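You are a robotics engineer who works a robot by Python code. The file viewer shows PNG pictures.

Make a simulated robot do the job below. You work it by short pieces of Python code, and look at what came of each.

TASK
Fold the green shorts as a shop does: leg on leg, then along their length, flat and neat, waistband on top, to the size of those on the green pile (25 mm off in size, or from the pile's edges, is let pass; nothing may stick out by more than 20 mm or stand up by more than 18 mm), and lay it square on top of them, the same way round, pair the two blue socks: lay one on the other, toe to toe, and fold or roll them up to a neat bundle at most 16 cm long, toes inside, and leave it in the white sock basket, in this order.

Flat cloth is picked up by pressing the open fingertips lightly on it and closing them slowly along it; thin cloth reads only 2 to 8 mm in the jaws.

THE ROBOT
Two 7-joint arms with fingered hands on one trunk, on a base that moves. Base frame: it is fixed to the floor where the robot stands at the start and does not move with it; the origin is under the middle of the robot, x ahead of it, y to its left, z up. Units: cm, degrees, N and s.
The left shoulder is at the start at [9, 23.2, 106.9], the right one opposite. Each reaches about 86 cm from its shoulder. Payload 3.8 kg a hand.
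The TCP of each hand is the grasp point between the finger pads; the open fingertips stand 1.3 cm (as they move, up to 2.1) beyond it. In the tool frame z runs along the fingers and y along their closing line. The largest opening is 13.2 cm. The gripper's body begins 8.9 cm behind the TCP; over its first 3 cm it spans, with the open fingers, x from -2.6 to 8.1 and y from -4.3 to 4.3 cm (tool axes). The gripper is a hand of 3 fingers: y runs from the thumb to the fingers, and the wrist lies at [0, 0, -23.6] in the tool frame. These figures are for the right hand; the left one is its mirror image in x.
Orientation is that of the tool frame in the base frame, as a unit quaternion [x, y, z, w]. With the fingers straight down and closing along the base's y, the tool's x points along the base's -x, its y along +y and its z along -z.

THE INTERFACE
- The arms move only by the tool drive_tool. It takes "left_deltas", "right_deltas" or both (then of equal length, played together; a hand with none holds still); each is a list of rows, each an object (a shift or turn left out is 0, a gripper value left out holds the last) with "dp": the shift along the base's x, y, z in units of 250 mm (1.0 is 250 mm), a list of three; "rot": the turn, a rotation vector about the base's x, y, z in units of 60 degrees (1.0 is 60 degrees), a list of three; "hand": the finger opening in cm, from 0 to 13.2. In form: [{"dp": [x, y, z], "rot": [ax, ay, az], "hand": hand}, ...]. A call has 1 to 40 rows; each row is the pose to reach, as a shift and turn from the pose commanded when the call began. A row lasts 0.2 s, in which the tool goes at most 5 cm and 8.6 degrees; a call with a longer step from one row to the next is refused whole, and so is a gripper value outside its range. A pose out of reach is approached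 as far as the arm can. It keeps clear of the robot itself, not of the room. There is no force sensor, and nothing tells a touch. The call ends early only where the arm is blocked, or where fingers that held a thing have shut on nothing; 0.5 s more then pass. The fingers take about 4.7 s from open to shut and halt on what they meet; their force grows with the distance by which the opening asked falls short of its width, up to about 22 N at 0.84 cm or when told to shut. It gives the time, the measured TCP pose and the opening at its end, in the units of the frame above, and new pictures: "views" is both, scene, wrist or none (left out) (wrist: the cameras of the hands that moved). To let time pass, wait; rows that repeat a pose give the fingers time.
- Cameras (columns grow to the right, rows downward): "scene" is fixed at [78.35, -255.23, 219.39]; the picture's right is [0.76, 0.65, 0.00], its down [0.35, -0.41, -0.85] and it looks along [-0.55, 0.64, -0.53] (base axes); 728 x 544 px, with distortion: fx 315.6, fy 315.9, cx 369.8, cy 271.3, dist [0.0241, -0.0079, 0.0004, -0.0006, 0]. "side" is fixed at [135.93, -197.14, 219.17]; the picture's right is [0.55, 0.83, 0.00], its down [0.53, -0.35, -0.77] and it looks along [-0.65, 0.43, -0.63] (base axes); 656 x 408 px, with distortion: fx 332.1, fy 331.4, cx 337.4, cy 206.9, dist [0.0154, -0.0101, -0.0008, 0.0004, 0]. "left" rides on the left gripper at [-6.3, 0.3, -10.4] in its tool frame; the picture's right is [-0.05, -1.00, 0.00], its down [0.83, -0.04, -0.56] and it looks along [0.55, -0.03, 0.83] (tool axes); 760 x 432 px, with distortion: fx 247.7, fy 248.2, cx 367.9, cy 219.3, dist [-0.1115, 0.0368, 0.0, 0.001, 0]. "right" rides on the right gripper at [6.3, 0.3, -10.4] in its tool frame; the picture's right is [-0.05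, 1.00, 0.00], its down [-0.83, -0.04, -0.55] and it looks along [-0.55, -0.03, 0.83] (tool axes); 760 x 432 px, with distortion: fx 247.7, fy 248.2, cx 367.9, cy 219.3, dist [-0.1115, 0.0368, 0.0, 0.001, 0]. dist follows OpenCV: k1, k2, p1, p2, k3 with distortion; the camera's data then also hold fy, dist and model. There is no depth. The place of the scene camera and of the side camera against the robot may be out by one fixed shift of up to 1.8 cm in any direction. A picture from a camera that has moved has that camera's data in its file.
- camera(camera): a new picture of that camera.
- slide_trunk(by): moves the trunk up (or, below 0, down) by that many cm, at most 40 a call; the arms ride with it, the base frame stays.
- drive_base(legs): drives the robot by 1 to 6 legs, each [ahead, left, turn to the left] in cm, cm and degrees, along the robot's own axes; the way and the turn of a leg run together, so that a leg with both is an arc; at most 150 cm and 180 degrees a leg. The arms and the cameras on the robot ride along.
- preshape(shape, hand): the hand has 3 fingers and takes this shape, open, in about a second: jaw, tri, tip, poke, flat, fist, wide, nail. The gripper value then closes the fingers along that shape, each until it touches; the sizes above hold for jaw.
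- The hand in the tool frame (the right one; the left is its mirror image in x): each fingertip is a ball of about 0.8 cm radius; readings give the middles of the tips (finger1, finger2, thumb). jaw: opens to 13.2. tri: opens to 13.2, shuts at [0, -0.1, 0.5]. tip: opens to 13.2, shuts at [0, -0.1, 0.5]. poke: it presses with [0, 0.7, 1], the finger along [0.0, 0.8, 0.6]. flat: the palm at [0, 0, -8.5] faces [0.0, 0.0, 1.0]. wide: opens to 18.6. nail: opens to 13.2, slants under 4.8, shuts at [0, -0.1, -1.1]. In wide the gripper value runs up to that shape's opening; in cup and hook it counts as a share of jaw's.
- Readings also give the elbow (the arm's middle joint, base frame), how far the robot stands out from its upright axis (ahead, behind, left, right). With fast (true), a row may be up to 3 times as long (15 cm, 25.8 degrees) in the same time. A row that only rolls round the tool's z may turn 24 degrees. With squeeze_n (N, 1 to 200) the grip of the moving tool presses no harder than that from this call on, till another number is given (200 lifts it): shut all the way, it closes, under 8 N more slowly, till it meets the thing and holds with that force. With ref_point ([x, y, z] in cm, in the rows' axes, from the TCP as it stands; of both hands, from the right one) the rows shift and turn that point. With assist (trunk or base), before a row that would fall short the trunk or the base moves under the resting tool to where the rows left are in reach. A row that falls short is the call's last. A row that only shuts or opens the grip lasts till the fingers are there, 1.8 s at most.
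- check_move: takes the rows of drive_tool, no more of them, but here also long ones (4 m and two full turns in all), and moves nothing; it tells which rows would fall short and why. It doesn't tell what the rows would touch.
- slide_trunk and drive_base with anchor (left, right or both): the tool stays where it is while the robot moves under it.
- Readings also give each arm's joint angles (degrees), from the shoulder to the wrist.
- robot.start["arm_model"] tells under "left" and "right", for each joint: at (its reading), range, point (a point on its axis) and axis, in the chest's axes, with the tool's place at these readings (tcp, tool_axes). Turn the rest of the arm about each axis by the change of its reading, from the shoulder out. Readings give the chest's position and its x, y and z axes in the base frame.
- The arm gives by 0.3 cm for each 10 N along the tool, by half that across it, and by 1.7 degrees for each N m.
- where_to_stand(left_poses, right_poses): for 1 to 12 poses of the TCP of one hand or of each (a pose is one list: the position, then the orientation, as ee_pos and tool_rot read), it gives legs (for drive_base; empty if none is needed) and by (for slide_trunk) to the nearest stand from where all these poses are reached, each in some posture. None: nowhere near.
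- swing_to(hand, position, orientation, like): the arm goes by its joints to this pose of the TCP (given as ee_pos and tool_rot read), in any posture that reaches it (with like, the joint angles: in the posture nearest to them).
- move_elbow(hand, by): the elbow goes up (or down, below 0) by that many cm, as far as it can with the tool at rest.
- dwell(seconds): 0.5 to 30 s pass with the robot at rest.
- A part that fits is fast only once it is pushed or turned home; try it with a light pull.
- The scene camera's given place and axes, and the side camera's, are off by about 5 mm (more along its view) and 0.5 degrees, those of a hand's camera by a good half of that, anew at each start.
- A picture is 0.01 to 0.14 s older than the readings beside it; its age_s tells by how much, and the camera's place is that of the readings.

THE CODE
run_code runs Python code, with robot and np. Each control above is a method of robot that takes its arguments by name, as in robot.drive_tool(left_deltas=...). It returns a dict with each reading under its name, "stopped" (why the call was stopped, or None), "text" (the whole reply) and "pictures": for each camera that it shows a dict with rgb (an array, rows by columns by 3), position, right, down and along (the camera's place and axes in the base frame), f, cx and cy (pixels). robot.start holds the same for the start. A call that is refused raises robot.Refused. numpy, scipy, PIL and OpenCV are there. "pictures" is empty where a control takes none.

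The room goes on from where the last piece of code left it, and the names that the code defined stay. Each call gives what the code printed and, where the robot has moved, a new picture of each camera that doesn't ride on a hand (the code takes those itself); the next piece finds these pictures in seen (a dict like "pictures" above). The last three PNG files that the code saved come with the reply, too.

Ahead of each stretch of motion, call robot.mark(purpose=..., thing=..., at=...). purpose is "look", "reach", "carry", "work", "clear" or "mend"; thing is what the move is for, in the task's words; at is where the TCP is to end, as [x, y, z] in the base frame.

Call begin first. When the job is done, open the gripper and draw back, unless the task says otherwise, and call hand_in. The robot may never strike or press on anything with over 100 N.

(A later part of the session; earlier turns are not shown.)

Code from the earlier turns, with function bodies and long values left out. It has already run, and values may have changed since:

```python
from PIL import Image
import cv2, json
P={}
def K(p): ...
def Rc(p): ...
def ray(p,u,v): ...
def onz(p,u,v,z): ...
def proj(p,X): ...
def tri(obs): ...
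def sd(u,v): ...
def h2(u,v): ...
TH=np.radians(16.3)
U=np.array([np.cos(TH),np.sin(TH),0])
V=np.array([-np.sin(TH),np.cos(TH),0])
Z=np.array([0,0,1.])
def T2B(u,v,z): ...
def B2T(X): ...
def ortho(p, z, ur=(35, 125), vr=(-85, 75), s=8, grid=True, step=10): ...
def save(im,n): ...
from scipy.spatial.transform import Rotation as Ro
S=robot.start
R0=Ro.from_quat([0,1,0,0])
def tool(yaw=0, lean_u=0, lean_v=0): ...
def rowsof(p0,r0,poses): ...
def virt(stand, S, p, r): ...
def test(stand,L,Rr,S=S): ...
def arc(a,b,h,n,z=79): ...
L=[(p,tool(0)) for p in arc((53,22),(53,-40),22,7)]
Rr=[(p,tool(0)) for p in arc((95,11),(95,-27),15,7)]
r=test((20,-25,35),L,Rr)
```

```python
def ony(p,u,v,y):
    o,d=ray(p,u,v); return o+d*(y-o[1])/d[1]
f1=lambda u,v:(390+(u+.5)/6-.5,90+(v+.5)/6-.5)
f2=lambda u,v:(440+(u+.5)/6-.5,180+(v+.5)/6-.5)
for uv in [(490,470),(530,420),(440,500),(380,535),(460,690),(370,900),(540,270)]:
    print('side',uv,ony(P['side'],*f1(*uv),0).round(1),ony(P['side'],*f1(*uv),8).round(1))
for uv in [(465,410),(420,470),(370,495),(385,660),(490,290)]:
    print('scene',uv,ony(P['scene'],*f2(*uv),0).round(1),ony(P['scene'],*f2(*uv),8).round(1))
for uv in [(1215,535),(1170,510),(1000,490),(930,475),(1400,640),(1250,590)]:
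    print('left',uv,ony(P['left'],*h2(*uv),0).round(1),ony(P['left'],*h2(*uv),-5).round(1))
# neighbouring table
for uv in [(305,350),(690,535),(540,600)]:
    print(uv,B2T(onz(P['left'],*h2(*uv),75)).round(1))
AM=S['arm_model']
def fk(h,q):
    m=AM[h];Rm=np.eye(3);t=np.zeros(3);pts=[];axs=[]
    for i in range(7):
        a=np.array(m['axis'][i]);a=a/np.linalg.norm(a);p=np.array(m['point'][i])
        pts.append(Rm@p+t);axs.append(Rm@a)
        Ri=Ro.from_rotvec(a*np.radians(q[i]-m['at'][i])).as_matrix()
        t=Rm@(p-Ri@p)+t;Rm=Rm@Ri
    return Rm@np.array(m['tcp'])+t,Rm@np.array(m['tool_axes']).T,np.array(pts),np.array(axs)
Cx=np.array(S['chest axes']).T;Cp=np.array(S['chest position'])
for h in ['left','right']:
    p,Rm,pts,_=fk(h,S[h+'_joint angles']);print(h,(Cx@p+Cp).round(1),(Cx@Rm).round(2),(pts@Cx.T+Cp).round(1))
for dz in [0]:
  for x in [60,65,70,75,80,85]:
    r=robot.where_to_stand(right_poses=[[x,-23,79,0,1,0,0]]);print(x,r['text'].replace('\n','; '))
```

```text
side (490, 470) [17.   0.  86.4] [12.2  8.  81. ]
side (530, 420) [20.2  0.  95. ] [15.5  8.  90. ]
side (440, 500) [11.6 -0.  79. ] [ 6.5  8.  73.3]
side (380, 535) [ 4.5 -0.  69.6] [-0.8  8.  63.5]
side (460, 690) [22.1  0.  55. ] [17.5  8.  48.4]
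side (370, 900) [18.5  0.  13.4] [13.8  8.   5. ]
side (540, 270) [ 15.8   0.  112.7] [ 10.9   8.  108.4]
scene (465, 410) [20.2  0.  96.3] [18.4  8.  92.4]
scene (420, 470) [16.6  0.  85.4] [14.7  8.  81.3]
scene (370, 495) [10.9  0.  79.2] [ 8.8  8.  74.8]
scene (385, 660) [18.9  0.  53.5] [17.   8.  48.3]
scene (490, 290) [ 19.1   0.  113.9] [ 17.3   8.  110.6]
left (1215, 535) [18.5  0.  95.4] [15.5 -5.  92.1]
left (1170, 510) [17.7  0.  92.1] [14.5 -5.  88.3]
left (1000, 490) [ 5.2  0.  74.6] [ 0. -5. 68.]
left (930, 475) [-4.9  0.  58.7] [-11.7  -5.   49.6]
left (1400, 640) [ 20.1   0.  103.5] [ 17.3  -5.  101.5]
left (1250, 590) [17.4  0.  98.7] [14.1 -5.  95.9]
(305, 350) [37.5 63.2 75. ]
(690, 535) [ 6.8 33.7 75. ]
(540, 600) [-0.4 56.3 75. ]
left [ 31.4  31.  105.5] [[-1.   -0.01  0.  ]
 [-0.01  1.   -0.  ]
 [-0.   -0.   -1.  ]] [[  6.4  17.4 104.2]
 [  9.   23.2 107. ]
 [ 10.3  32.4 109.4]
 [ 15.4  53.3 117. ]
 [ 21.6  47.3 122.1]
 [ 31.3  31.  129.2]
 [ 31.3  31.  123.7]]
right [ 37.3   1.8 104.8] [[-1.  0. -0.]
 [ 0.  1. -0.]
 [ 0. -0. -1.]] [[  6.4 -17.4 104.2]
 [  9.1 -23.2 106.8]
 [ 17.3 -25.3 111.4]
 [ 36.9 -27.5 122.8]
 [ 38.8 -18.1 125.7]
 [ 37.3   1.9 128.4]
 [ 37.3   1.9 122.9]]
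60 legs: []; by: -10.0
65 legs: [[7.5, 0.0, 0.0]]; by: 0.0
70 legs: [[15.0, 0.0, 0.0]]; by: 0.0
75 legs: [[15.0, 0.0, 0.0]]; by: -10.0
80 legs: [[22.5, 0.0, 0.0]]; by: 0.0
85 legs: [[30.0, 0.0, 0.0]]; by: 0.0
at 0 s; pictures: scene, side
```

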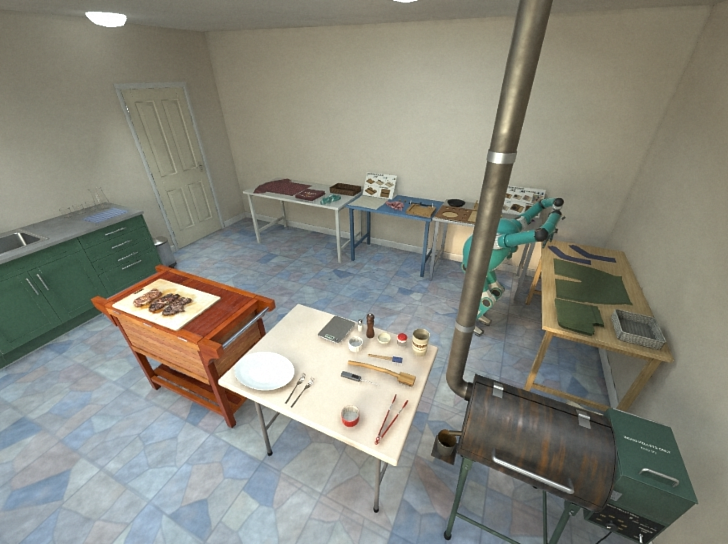

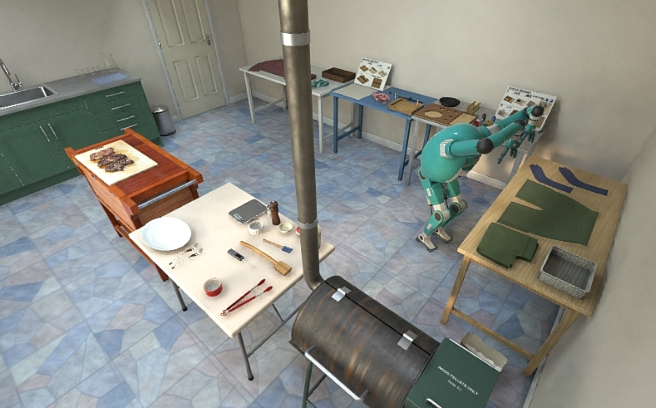

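```python
def ride(A,B,p,r):
    HA=Ro.from_euler('z',TH+np.radians(A[2]));HB=Ro.from_euler('z',TH+np.radians(B[2]))
    D=HB*HA.inv()
    return T2B(B[0],B[1],0)+D.apply(p-T2B(A[0],A[1],0)), D*r
def chk(Ls,Rs,S=S):
    kw={}
    if Ls: kw['left_deltas']=rowsof(np.array(S['left_ee_pos']),Ro.from_quat(S['left_tool_rot']),Ls)
    if Rs: kw['right_deltas']=rowsof(np.array(S['right_ee_pos']),Ro.from_quat(S['right_tool_rot']),Rs)
    try:
        r=robot.check_move(**kw)
        return '\n'.join(l for l in r['text'].split('\n') if 'fingertips' not in l)
    except robot.Refused as e: return 'REFUSED '+str(e)
def plan(A,B,lu=12,lv=20,lvL=10):
    L=[(T2B(53,20.5,90),tool(0)),(T2B(53,20.5,79),tool(0)),(T2B(53.5,14,90),tool(-4)),(T2B(54,9,99),tool(-7))]
    Rr=[(T2B(95,10,90),tool(0,lu)),(T2B(95,10,79),tool(0,lu)),(T2B(95,7,85),tool(-4,lu+5)),(T2B(95,4,91),tool(-7,lu+8))]
    L2=[ride(A,B,*L[-1])];R2=[ride(A,B,*Rr[-1])]
    print('after ride',B2T(L2[0][0]).round(1),B2T(R2[0][0]).round(1))
    L2+=[(T2B(53,-34,89),tool(4,0,lvL/2)),(T2B(53,-39,80),tool(0,0,lvL))]
    R2+=[(T2B(95,-25,85),tool(4,lu+4,lv/2)),(T2B(95,-27,80),tool(0,lu,lv))]
    Ls=[virt(A,S,*q) for q in L]+[virt(B,S,*q) for q in L2[1:]]
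    Rs=[virt(A,S,*q) for q in Rr]+[virt(B,S,*q) for q in R2[1:]]
    print(A,B,chk(Ls,Rs))
plan((22,0,15),(22,-44,30))
plan((22,4,15),(22,-40,30))
plan((22,0,20),(22,-44,35))
plan((22,0,20),(22,-44,35),lu=5)
plan((22,4,15),(22,-40,30),lu=15,lvL=0)
```

```text
after ride [ 50.6 -27.   99. ] [ 91.5 -21.2  91. ]
(22, 0, 15) (22, -44, 30) every row is in reach
after ride [ 51.6 -26.9  99. ] [ 92.5 -21.1  91. ]
(22, 4, 15) (22, -40, 30) every row is in reach
after ride [ 50.6 -27.   99. ] [ 91.5 -21.2  91. ]
(22, 0, 20) (22, -44, 35) every row is in reach
after ride [ 50.6 -27.   99. ] [ 91.5 -21.2  91. ]
(22, 0, 20) (22, -44, 35) every row is in reach
after ride [ 51.6 -26.9  99. ] [ 92.5 -21.1  91. ]
(22, 4, 15) (22, -40, 30) every row is in reach
at 0 s; pictures: scene, side
```

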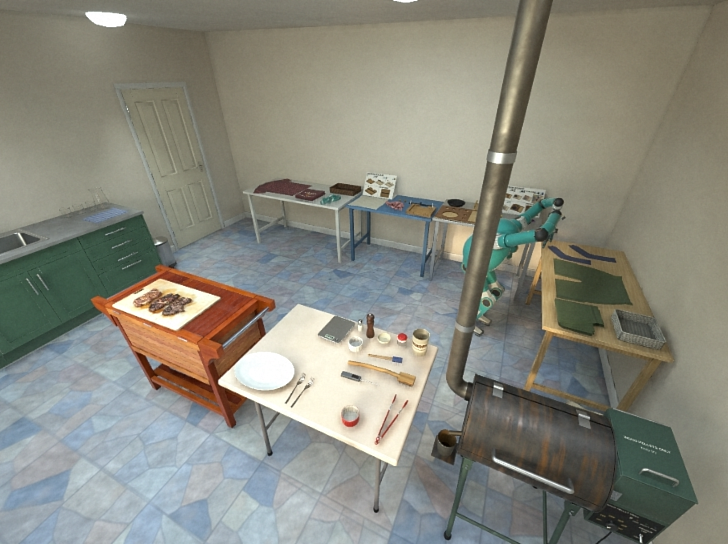

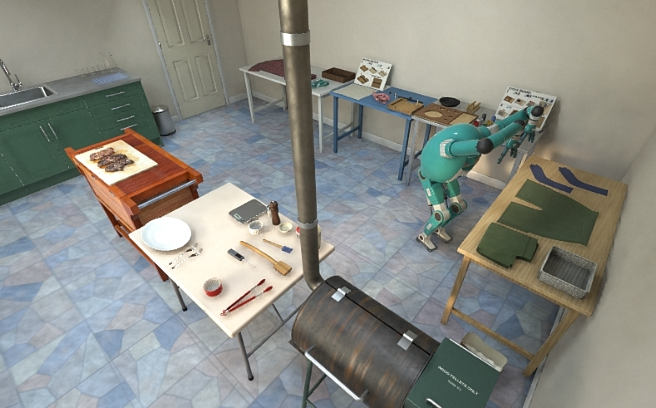

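```python
plan((22,2,20),(22,-42,35),lu=0)
plan((23,2,20),(22,-42,35),lu=0)
def standof(S):
    x,y,h=S['robot x, y, heading'];t=B2T([x,y,0]);return (round(t[0],2),round(t[1],2),round(h-np.degrees(TH),2))
def legto(S,B,arcmode=True):
    x,y,h=S['robot x, y, heading'];d=T2B(B[0],B[1],0)-np.array([x,y,0])
    d=Ro.from_euler('z',-np.radians(h)).apply(d);t=np.degrees(TH)+B[2]-h
    if arcmode and abs(t)>1e-3:
        a=np.radians(t);d=Ro.from_euler('z',-a/2).apply(d)*(a/2)/np.sin(a/2)
    return [float(d[0]),float(d[1]),float(t)]
def show(S):
    print('t',S['time_s'],'stopped',S['stopped'],'stand',standof(S),'chest',S['chest position'])
    for h in ['left','right']:
        Rr=Ro.from_quat(S[h+'_tool_rot']);p=np.array(S[h+'_ee_pos'])
        tips=[B2T(p+Rr.apply(t)).round(2).tolist() for t in S[h+'_fingertips']]
        print(h,B2T(p).round(2),'w',S[h+'_gripper_width'],'tipsT',tips,'\n    tips',S[h+'_fingertips'],'q',S[h+'_joint angles'],'elbow',B2T(S[h+'_elbow']).round(1))
A=(22.5,2,20)
leg=legto(S,A);print(leg)
robot.mark(purpose='reach',thing='green shorts',at=T2B(53,20.5,79).tolist())
S=robot.drive_base(legs=[leg]);show(S);print(S['text'])
def pics(*cs):
    return {c:robot.camera(camera=c)['pictures'][c] for c in cs}
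P1=pics('left','right')
def big(p,n,k=2): Image.fromarray(p['rgb']).resize((p['rgb'].shape[1]*k,p['rgb'].shape[0]*k),Image.BICUBIC).save(n)
big(P1['left'],'left.png');big(P1['right'],'right.png')
```

```text
after ride [ 51.1 -27.   99. ] [ 92.  -21.2  91. ]
(22, 2, 20) (22, -42, 35) right hand would fall short: row 1 (row 1: the arm is stretched; short by 0.5 cm and 0.0 degrees; another posture of the arm reaches the last pose; with assist the robot looks for a place from which the rows are in reach)
after ride [ 50.1 -27.2  99. ] [ 91.  -21.4  91. ]
(23, 2, 20) (22, -42, 35) every row is in reach
[22.867846060419883, 0.8139046794841798, 36.199999999999996]
t 2.5 stopped None stand (np.float64(22.06), np.float64(1.55), np.float64(20.0)) chest [24.55, 10.45, 105.21]
left [ 41.11  41.39 105.47] w 13.19 tipsT [[39.65, 48.81, 104.99], [37.42, 47.91, 105.0], [43.64, 34.3, 105.04]] 
    tips [[-1.21, 7.47, 0.49], [1.2, 7.4, 0.47], [0.09, -7.52, 0.42]] q [150.7, 107.8, -79.2, 128.3, -50.6, 110.2, -30.5] elbow [ 18.5  56.9 117. ]
right [ 56.57  16.02 104.75] w 13.19 tipsT [[52.88, 22.55, 104.25], [55.18, 23.39, 104.24], [59.12, 8.95, 104.34]] 
    tips [[1.27, 7.39, 0.49], [-1.18, 7.41, 0.5], [-0.02, -7.51, 0.42]] q [144.5, 44.3, -70.8, 102.3, 121.5, -98.0, 4.3] elbow [ 66.2 -11.7 122.8]
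time_s: 2.5
left_ee_pos: [27.84, 51.26, 105.47]
left_tool_rot: [-0.314, 0.949, 0.001, 0.002]
left_gripper_width: 13.19
left_shape: jaw
left_fingertips: [[-1.21, 7.47, 0.49], [1.2, 7.4, 0.47], [0.09, -7.52, 0.42]]
left_joint angles: [150.7, 107.8, -79.2, 128.3, -50.6, 110.2, -30.5]
left_elbow: [1.81, 59.79, 117.0]
right_ee_pos: [49.8, 31.25, 104.75]
right_tool_rot: [-0.309, 0.951, -0.001, 0.0]
right_gripper_width: 13.19
right_shape: jaw
right_fingertips: [[1.27, 7.39, 0.49], [-1.18, 7.41, 0.5], [-0.02, -7.51, 0.42]]
right_joint angles: [144.5, 44.3, -70.8, 102.3, 121.5, -98.0, 4.3]
right_elbow: [66.79, 7.31, 122.81]
trunk travel left (down, up): [-35.3, 12.9]
robot x, y, heading: [20.74, 7.68, 36.3]
stands out: [45.0, 28.0, 60.0, 33.0]
chest position: [24.55, 10.45, 105.21]
chest axes: [[0.7068, 0.5174, -0.4824], [-0.5907, 0.8069, -0.0001], [0.3892, 0.285, 0.876]]
at 2 s; pictures: scene, side, left.png, right.png
```

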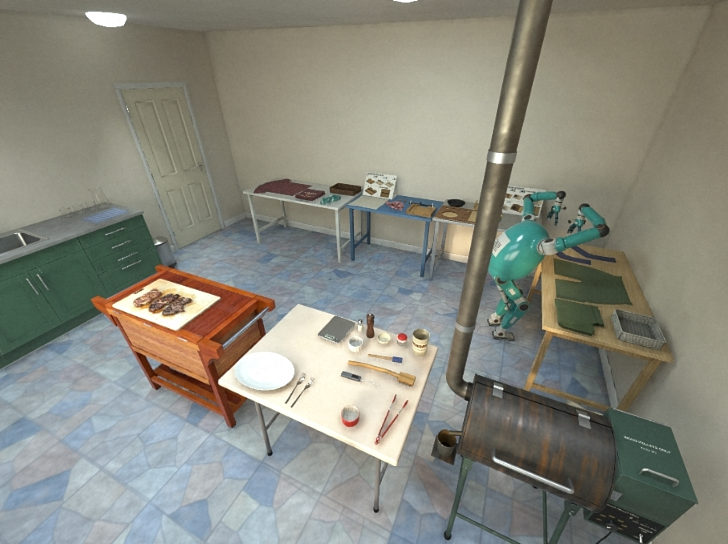

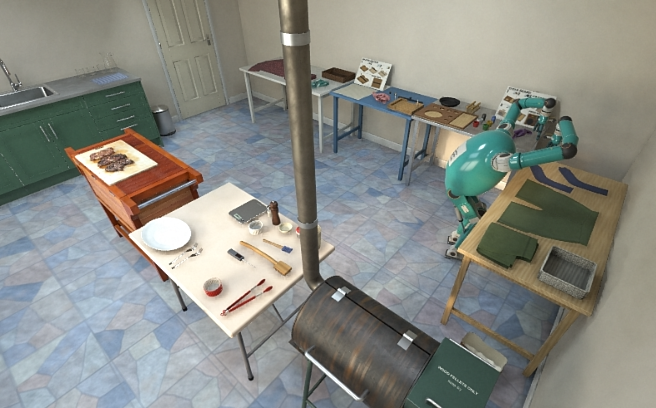

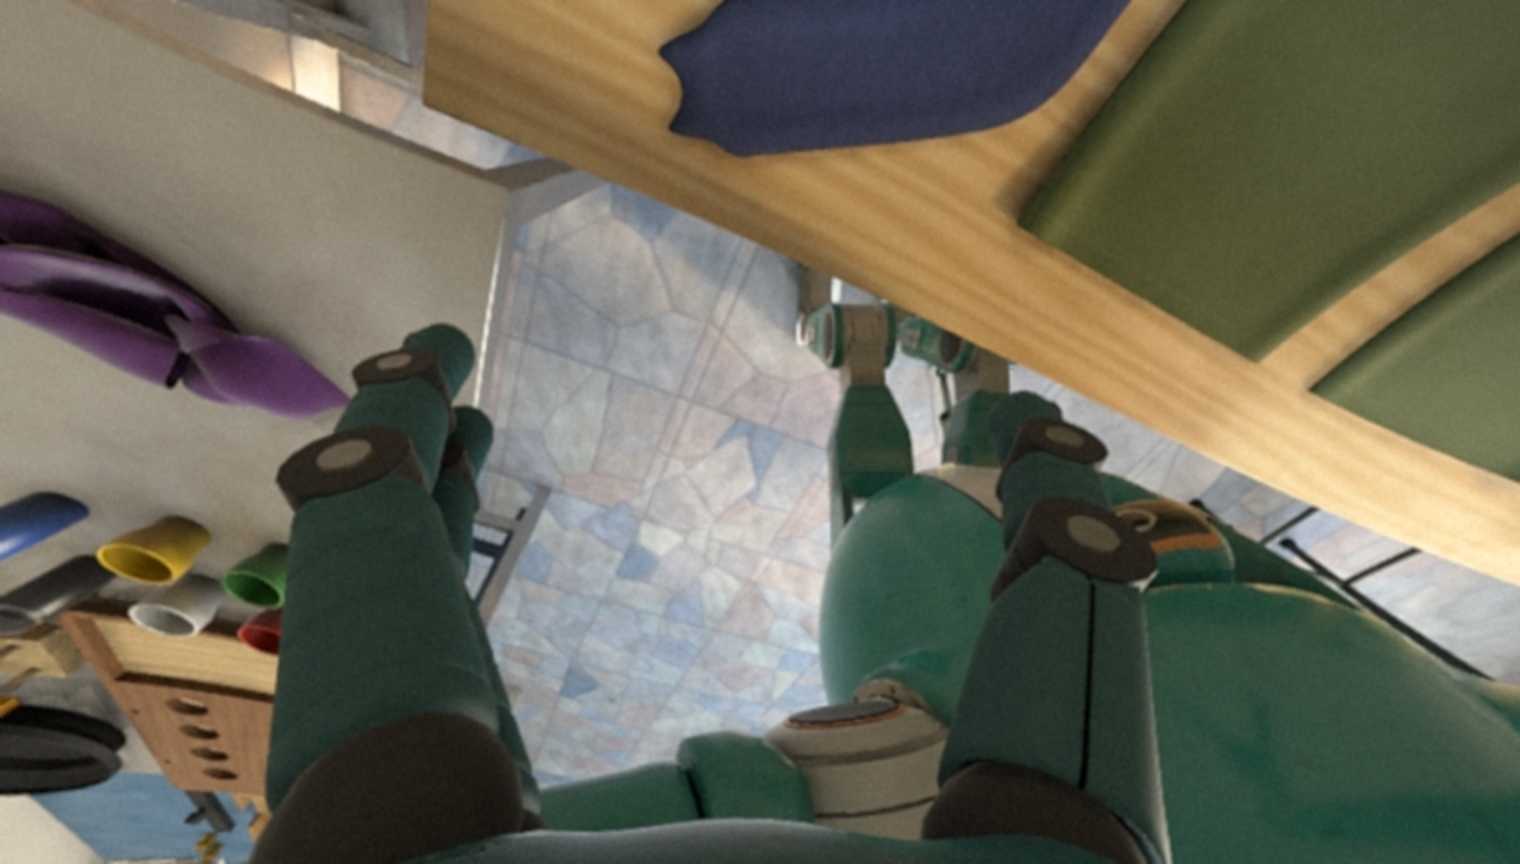

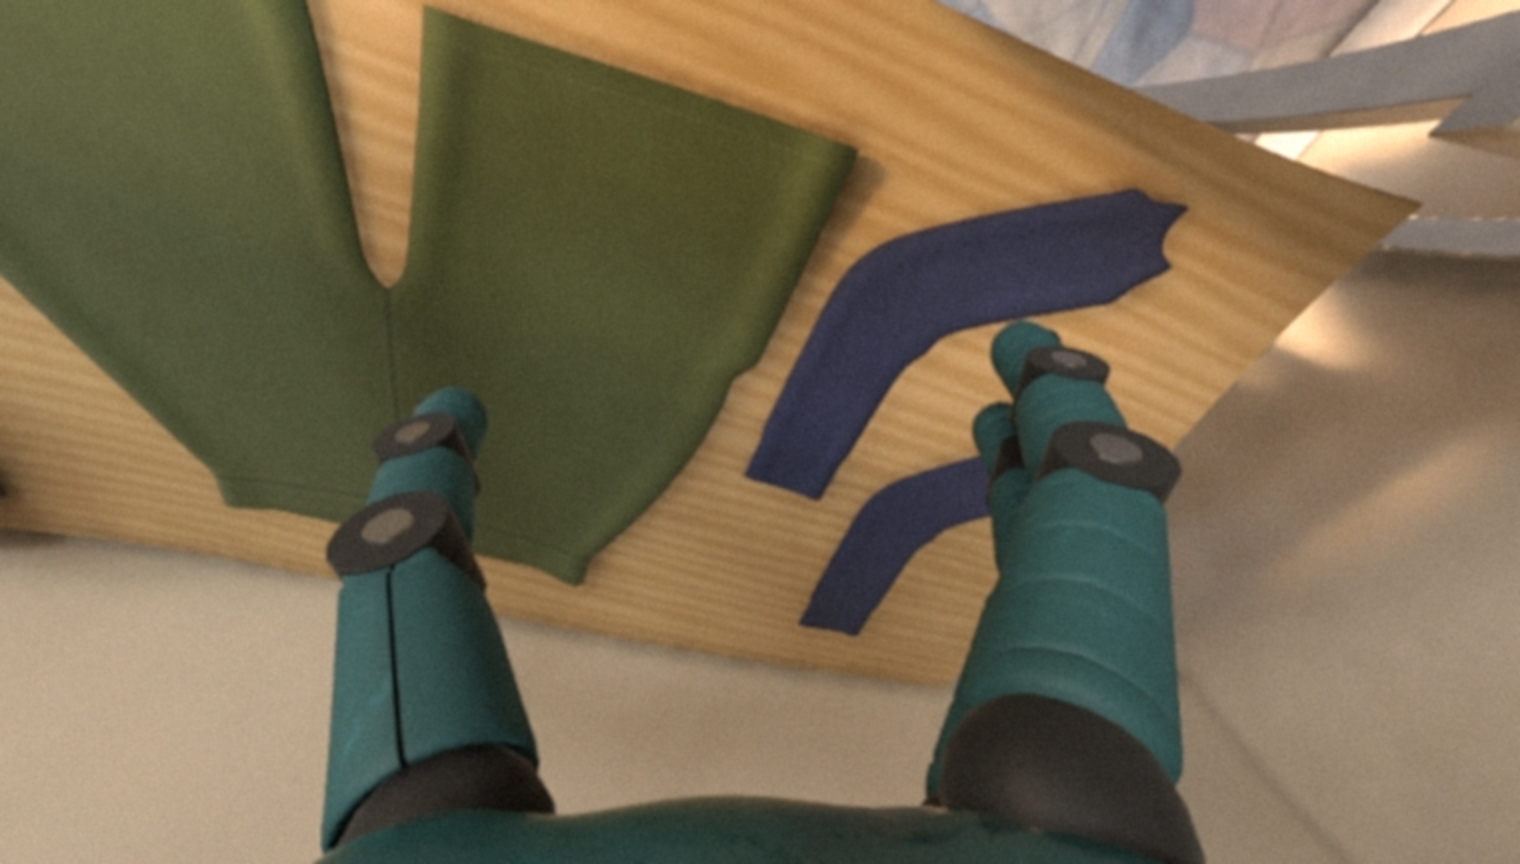

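```python
def t3(name,obs):
    X,res=tri([(p,*h2(u,v)) for p,u,v in obs]);print(name,B2T(X).round(2),res)
L0,R0p,L1,R1=P['left'],P['right'],P1['left'],P1['right']
t3('table corner',[(L0,248,336),(L1,424,104),(R1,1421,204)])
t3('table corner LL',[(L0,248,336),(L1,424,104)])
t3('toe',[(L0,374,235),(L1,668,129),(R1,1188,206)])
t3('toe LL',[(L0,374,235),(L1,668,129)])
t3('toe2',[(L0,316,186),(L1,659,52),(R1,1171,267)])
t3('hem L out',[(L0,668,57),(L1,1018,222),(R0p,1168,265),(R1,858,150)])
t3('hem L out RR',[(R0p,1168,265),(R1,858,150)])
t3('hem L in',[(L1,1258,362),(R0p,822,369),(R1,425,6)])
t3('hem R in',[(L1,1308,390),(R0p,742,394)])
t3('crotch',[(R0p,832,534),(R1,388,288)])
t3('cuffA',[(R0p,1216,504),(R1,820,499)])
t3('cuffB r',[(R0p,1226,598),(R1,799,624)])
t3('cuffB l',[(R0p,1300,586),(R1,857,634)])
t3('waist R',[(R0p,752,703),(R1,226,505)])
save(ortho(R1,76.7,ur=(38,110),vr=(-45,70),s=12),'o_right.png')
save(ortho(L1,76.7,ur=(38,75),vr=(-45,70),s=12),'o_left.png')
```

```text
table corner [40.33 64.4  76.94] [0.71, 0.34, 0.7]
table corner LL [40.45 63.3  78.83] [0.12, 0.12]
toe [44.89 48.1  77.08] [0.42, 0.15, 0.4]
toe LL [44.81 47.91 78.03] [0.0, 0.0]
toe2 [48.96 50.13 77.27] [0.5, 0.21, 0.45]
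hem L out [49.7  22.44 77.84] [0.44, 0.26, 0.25, 0.03]
hem L out RR [49.75 22.46 77.46] [0.05, 0.05]
hem L in [49.72 -5.85 77.98] [0.28, 0.23, 0.13]
hem R in [ 49.7  -12.91  78.07] [0.23, 0.23]
crotch [68.76 -9.47 77.37] [0.04, 0.04]
cuffA [78.97 31.27 77.58] [0.11, 0.11]
cuffB r [99.74 37.27 76.48] [0.04, 0.04]
cuffB l [98.75 44.73 77.26] [0.01, 0.01]
waist R [ 96.52 -27.72  79.15] [0.37, 0.37]
at 2 s; pictures: o_right.png, o_left.png
```

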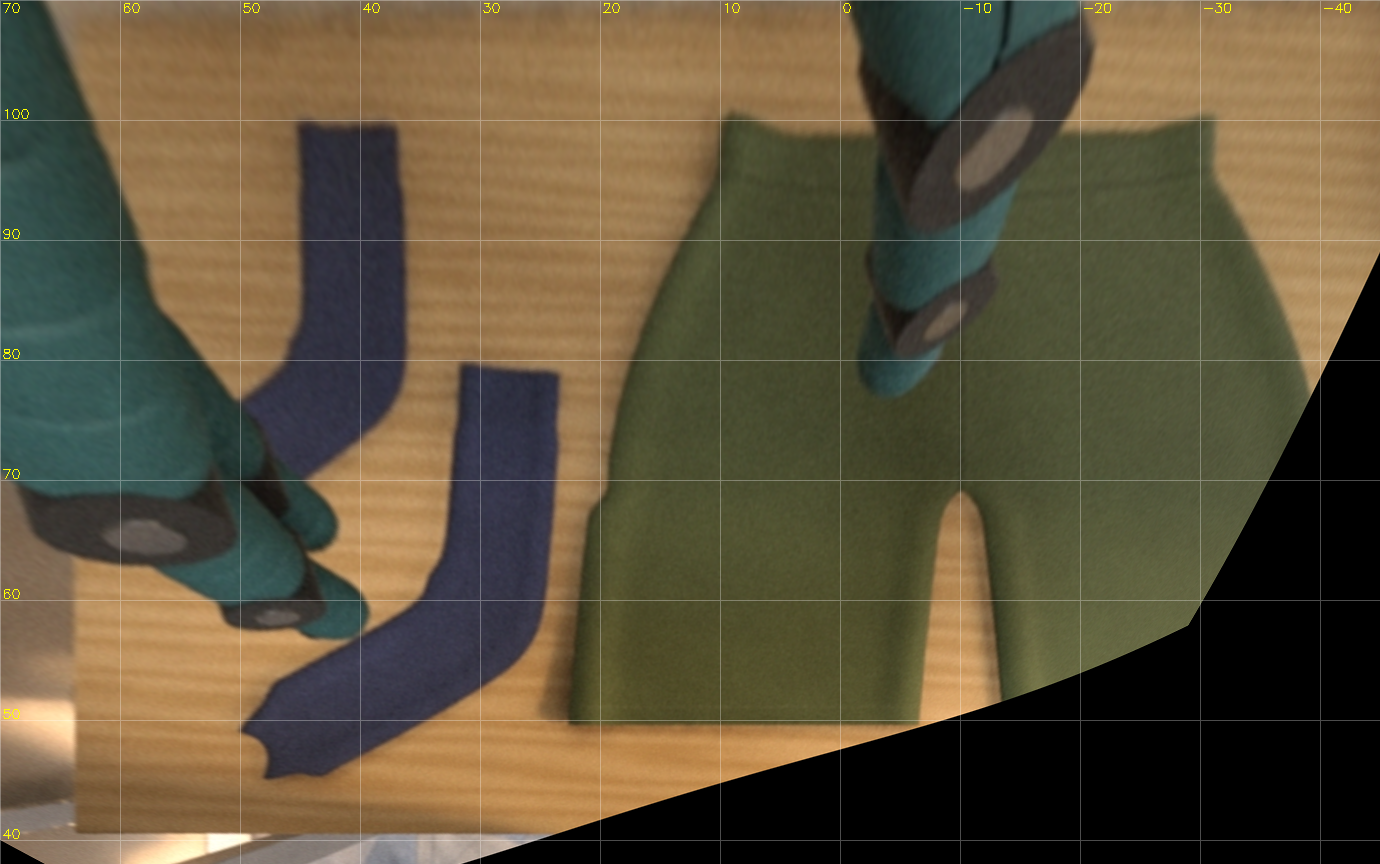

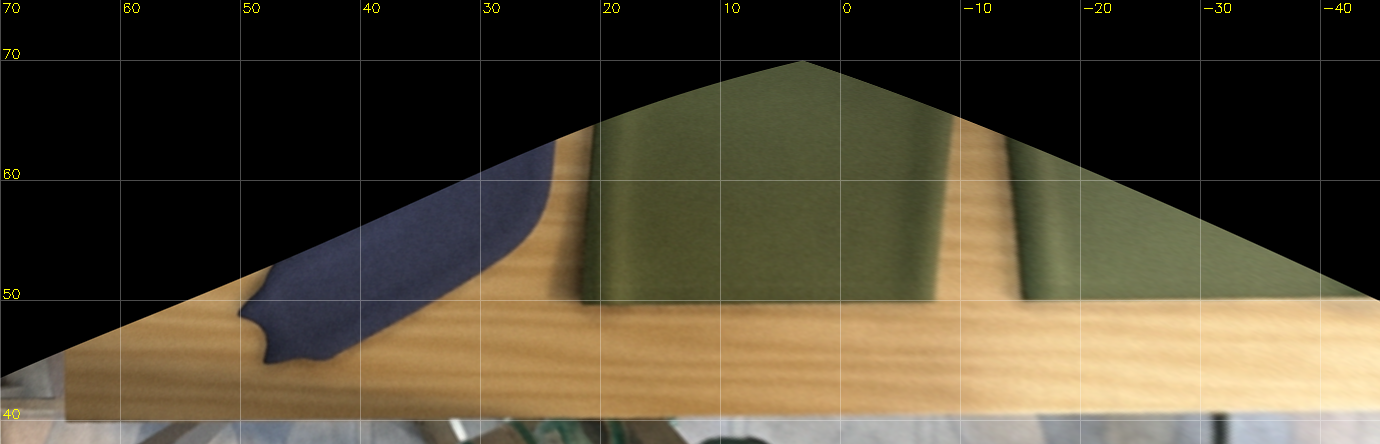

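```python
from scipy.spatial.transform import Slerp
from scipy.interpolate import PchipInterpolator
cmd={}
def sync(S,hs=('left','right')):
    for h in hs: cmd[h]=[np.array(S[h+'_ee_pos'],float),Ro.from_quat(S[h+'_tool_rot']),float(S[h+'_gripper_width'])]
sync(S)
def path(h,wps,n,ease=True,ts=None):
    # wps: list of (pos,rot,opening or None); smooth curve through them in n rows
    pts=[tuple(cmd[h])]+[tuple(w) for w in wps]
    ps=np.array([p[0] for p in pts]);ws=[]
    for p in pts: ws.append(p[2] if len(p)>2 and p[2] is not None else ws[-1])
    if ts is None:
        d=[max(np.linalg.norm(ps[i+1]-ps[i]),np.degrees((pts[i+1][1]*pts[i][1].inv()).magnitude())*0.55,1e-3) for i in range(len(ps)-1)]
        ts=np.r_[0,np.cumsum(d)]/sum(d)
    else: ts=np.r_[0,ts]
    f=PchipInterpolator(ts,ps) if len(ps)>2 else (lambda t:ps[0]+(ps[1]-ps[0])*t)
    sl=Slerp(ts,Ro.concatenate([p[1] for p in pts]))
    out=[];lastw=ws[0]
    for k in range(1,n+1):
        t=k/n
        if ease: t=0.35*t+0.65*(1-np.cos(np.pi*t))/2
        t=min(t,1.0)
        w=float(np.interp(t if not ease else k/n,ts,ws))
        if abs(w-lastw)>=0.32 and (abs(w-ws[-1])>=0.32 or abs(w-ws[-1])<1e-6) or (k==n and abs(w-lastw)>1e-6): lastw=w;ww=w
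        else: ww=None
        out.append((np.array(f(t)),sl(t),ww))
    return out
def kwrows(L,Rr):
    kw={}
    if L: kw['left_deltas']=rowsof(cmd['left'][0],cmd['left'][1],L)
    if Rr: kw['right_deltas']=rowsof(cmd['right'][0],cmd['right'][1],Rr)
    return kw
def check(L=None,Rr=None):
    try:
        r=robot.check_move(**kwrows(L,Rr));return '\n'.join(l for l in r['text'].split('\n') if 'fingertips' not in l)
    except robot.Refused as e: return 'REFUSED '+str(e)
def go(L=None,Rr=None,force=False,**kw):
    global S
    c=check(L,Rr)
    if 'every row is in reach' not in c and not force:
        raise RuntimeError(c)
    S=robot.drive_tool(**kwrows(L,Rr),**kw)
    for h,q in (('left',L),('right',Rr)):
        if q:
            cmd[h][0]=np.array(q[-1][0]);cmd[h][1]=q[-1][1]
            for x in q:
                if len(x)>2 and x[2] is not None: cmd[h][2]=x[2]
    show(S)
    for h,q in (('left',L),('right',Rr)):
        if q: print(h,'meas-cmd',B2T(np.array(S[h+'_ee_pos'])-cmd[h][0]).round(2),'rot',B2T(np.degrees((Ro.from_quat(S[h+'_tool_rot'])*cmd[h][1].inv()).as_rotvec())).round(2))
    if S['stopped']: print('STOPPED',S['text'])
    return S
rL=tool(0);rR=tool(0,4)
L=path('left',[(T2B(52.3,21.1,84),rL,4.5)],17)
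Rr=path('right',[(T2B(95.3,9.1,84),rR,4.5)],17)
print(check(L,Rr))
robot.mark(purpose='reach',thing='green shorts',at=T2B(52.3,21.1,79).tolist())
go(L,Rr)
P2=pics('left','right');big(P2['left'],'left.png');big(P2['right'],'right.png')
```

```text
every row is in reach
t 6.3 stopped None stand (np.float64(22.08), np.float64(1.55), np.float64(20.0)) chest [24.55, 10.45, 105.24]
left [52.32 21.11 83.97] w 4.37 tipsT [[53.53, 23.91, 83.41], [51.13, 23.88, 83.51], [52.33, 18.2, 83.7]] 
    tips [[-1.22, 2.79, 0.55], [1.18, 2.77, 0.46], [0.0, -2.91, 0.27]] q [130.3, 59.1, -92.0, 133.5, -81.2, 73.2, -10.0] elbow [ 44.5  48.9 115.8]
right [95.29  9.18 83.97] w 4.22 tipsT [[94.15, 12.02, 83.39], [96.46, 12.01, 83.58], [95.36, 6.34, 83.53]] 
    tips [[1.16, 2.85, 0.5], [-1.16, 2.83, 0.46], [-0.04, -2.84, 0.45]] q [118.7, 36.7, -83.1, 34.8, 95.9, -86.2, -46.4] elbow [ 70.2  -9.3 107.7]
left meas-cmd [ 0.02  0.01 -0.03] rot [-0.1   0.13  0.14]
right meas-cmd [-0.01  0.08 -0.03] rot [-0.07  0.3   0.15]
at 6 s; pictures: scene, side, left.png, right.png
```

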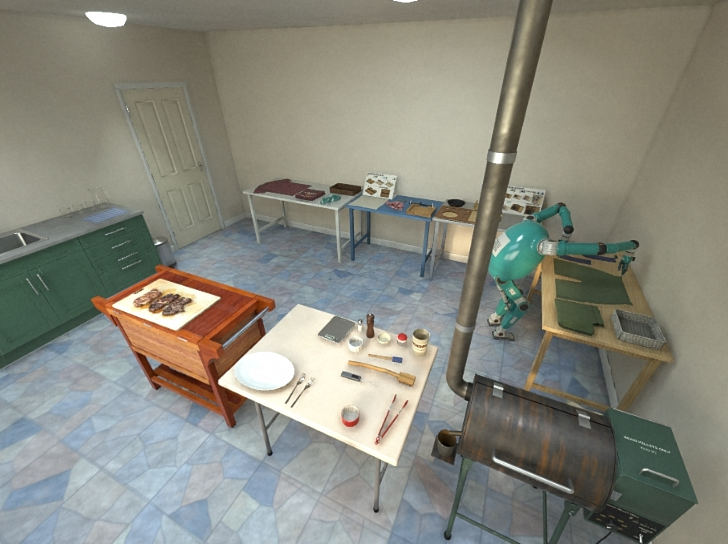

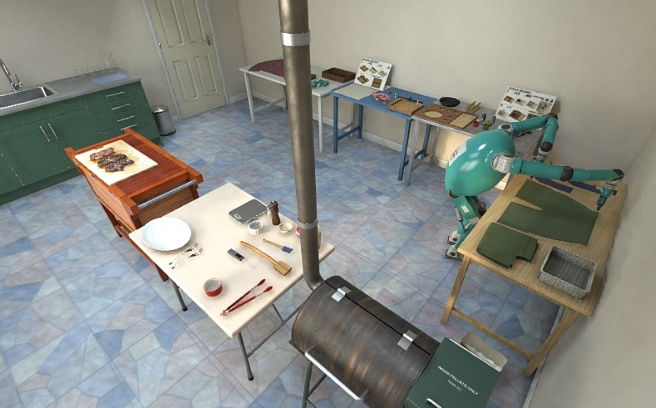

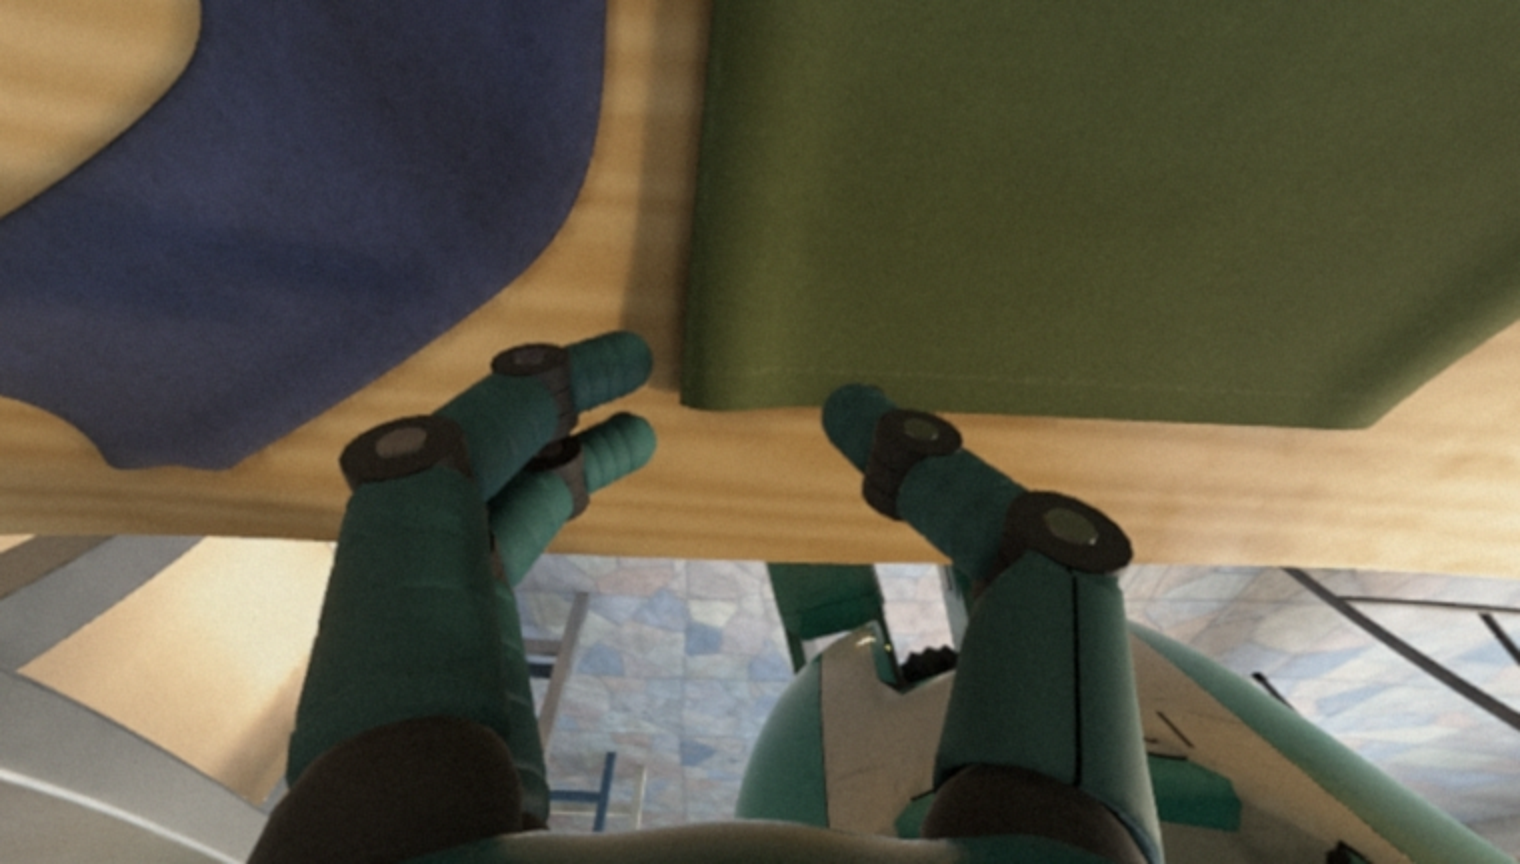

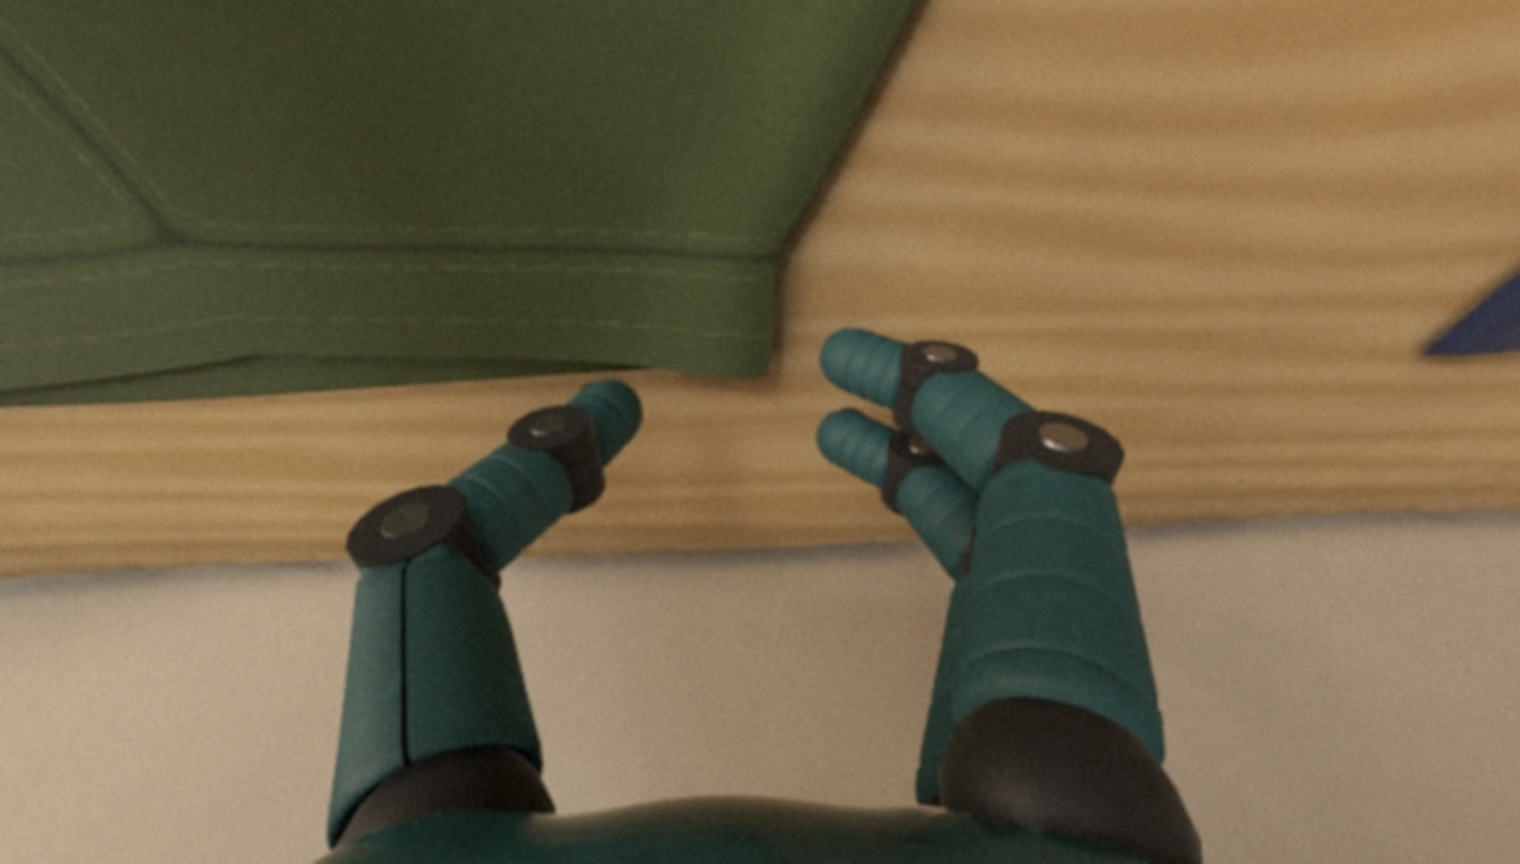

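```python
L2,R2=P2['left'],P2['right']
t3('hem L out',[(L2,681,403),(R0p,1168,265),(R1,858,150)])
t3('hem L out LL',[(L2,681,403),(L1,1018,222)])
t3('hem L in LL',[(L2,1370,428),(L1,1258,362)])
t3('hem L in L2R',[(L2,1370,428),(R1,425,6)])
t3('cuffB r',[(R2,1422,353),(R1,799,624)])
t3('cuffB r',[(R2,1422,353),(R0p,1226,598)])
t3('waist L',[(R2,767,376),(R1,581,585)])
t3('toe',[(L2,112,467),(L1,668,129)])
for z in (77,77.5,78): print(z,B2T(onz(L2,*h2(681,403),z)).round(2),B2T(onz(R2,*h2(770,374),z)).round(2),B2T(onz(R2,*h2(777,260),z)).round(2))
def tipsB(S,h):
    Rr=Ro.from_quat(S[h+'_tool_rot']);return np.array(S[h+'_ee_pos'])+Rr.apply(S[h+'_fingertips'])
def overlay(p,S,h,k=2,extra=None):
    im=np.array(Image.fromarray(p['rgb']).resize((760*k,432*k),Image.BICUBIC))
    for X in tipsB(S,h):
        uv=proj(p,X)[0];d=(X-p['position'])@p['along'];c=tuple(int(round((a+.5)*k-.5)) for a in uv)
        cv2.circle(im,c,int(0.8/d*p['f']*k),(255,0,0),1)
        if extra is not None:
            Y=X.copy();Y[2]=extra;uv=proj(p,Y)[0];cv2.drawMarker(im,tuple(int(round((a+.5)*k-.5)) for a in uv),(255,255,0),0,12,1)
    return im
save(overlay(L2,S,'left',extra=77.2)[150:600,400:1100],'left.png');save(overlay(R2,S,'right',extra=77.2)[150:600,400:1100],'right.png')
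```

```text
hem L out [49.53 22.54 77.92] [0.6, 0.39, 0.25]
hem L out LL [49.69 22.88 79.06] [0.06, 0.06]
hem L in LL [49.87 -5.35 78.57] [0.03, 0.03]
hem L in L2R [49.77 -5.47 78.45] [0.04, 0.04]
cuffB r [98.34 36.55 77.29] [0.27, 0.27]
cuffB r [98.14 36.28 77.27] [0.07, 0.07]
waist L [96.81 10.16 79.35] [0.03, 0.03]
toe [44.99 47.92 78.63] [0.16, 0.16]
77 [48.56 23.11 77.  ] [98.11 10.41 77.  ] [93.67 10.69 77.  ]
77.5 [48.84 23.07 77.5 ] [97.82 10.38 77.5 ] [93.51 10.65 77.5 ]
78 [49.13 23.02 78.  ] [97.53 10.36 78.  ] [93.35 10.62 78.  ]
at 6 s; pictures: left.png, right.png
```

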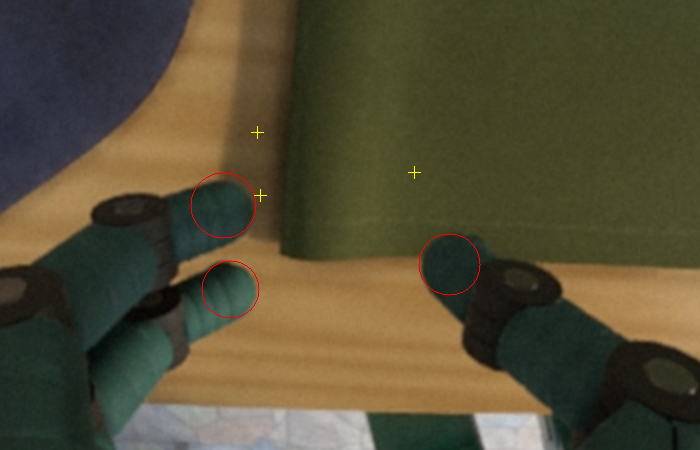

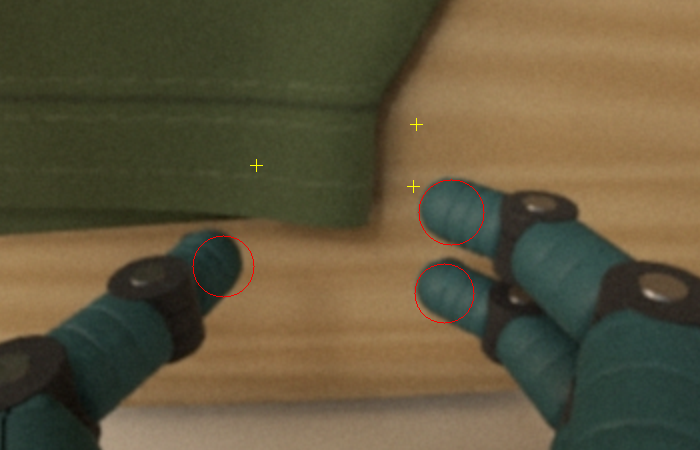

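```python
L=path('left',[(T2B(52.2,21.4,79.6),rL,None)],5)
Rr=path('right',[(T2B(95.0,8.9,79.6),rR,None)],5)
go(L,Rr)
P3=pics('left','right')
save(overlay(P3['left'],S,'left'),'left.png');save(overlay(P3['right'],S,'right'),'right.png')
def plane_fit(pa,pb,ur,vr,zs,s=15,mask=None):
    out=[]
    for z in zs:
        a=cv2.cvtColor(ortho(pa,z,ur,vr,s,False),cv2.COLOR_RGB2GRAY).astype(np.float32);b=cv2.cvtColor(ortho(pb,z,ur,vr,s,False),cv2.COLOR_RGB2GRAY).astype(np.float32)
        hp=lambda x:cv2.GaussianBlur(x,(0,0),1.5)-cv2.GaussianBlur(x,(0,0),10)
        a=hp(a);b=hp(b);out.append(float((a*b).sum()/np.sqrt((a*a).sum()*(b*b).sum())))
    return np.array(out)
zs=np.arange(75.5,79.5,.1)
for nm,pa,pb,ur,vr in [('L sock',L2,P3['left'],(55,62),(23.5,38)),('R wood',R2,P3['right'],(84,93),(17,28))]:
    c=plane_fit(pa,pb,ur,vr,zs);print(nm,zs[c.argmax()],c.max().round(2),c[::4].round(2))
```

```text
t 8.0 stopped None stand (np.float64(22.08), np.float64(1.55), np.float64(20.0)) chest [24.53, 10.43, 105.26]
left [52.22 21.39 79.7 ] w 4.45 tipsT [[53.48, 24.43, 79.19], [51.04, 24.42, 79.12], [52.25, 18.31, 79.37]] 
    tips [[-1.27, 3.04, 0.5], [1.17, 3.03, 0.57], [-0.02, -3.08, 0.34]] q [126.6, 57.2, -97.0, 133.7, -88.9, 69.4, -7.9] elbow [ 45.5  48.7 113.6]
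right [94.95  8.92 79.59] w 4.6 tipsT [[93.8, 11.92, 78.98], [96.13, 11.91, 79.19], [94.94, 5.75, 79.23]] 
    tips [[1.18, 3.0, 0.53], [-1.16, 2.99, 0.47], [0.04, -3.17, 0.36]] q [115.2, 37.2, -84.9, 37.8, 96.1, -81.5, -44.7] elbow [ 70.4 -10.  105.7]
left meas-cmd [ 0.02 -0.01  0.1 ] rot [-0.21  0.15  0.14]
right meas-cmd [-0.05  0.02 -0.01] rot [-0.09  0.19  0.15]
L sock 75.5 0.2 [0.2  0.18 0.16 0.15 0.15 0.15 0.15 0.14 0.14 0.13]
R wood 75.5 0.19 [0.19 0.18 0.16 0.14 0.13 0.11 0.1  0.08 0.07 0.05]
at 8 s; pictures: scene, side, left.png, right.png
```

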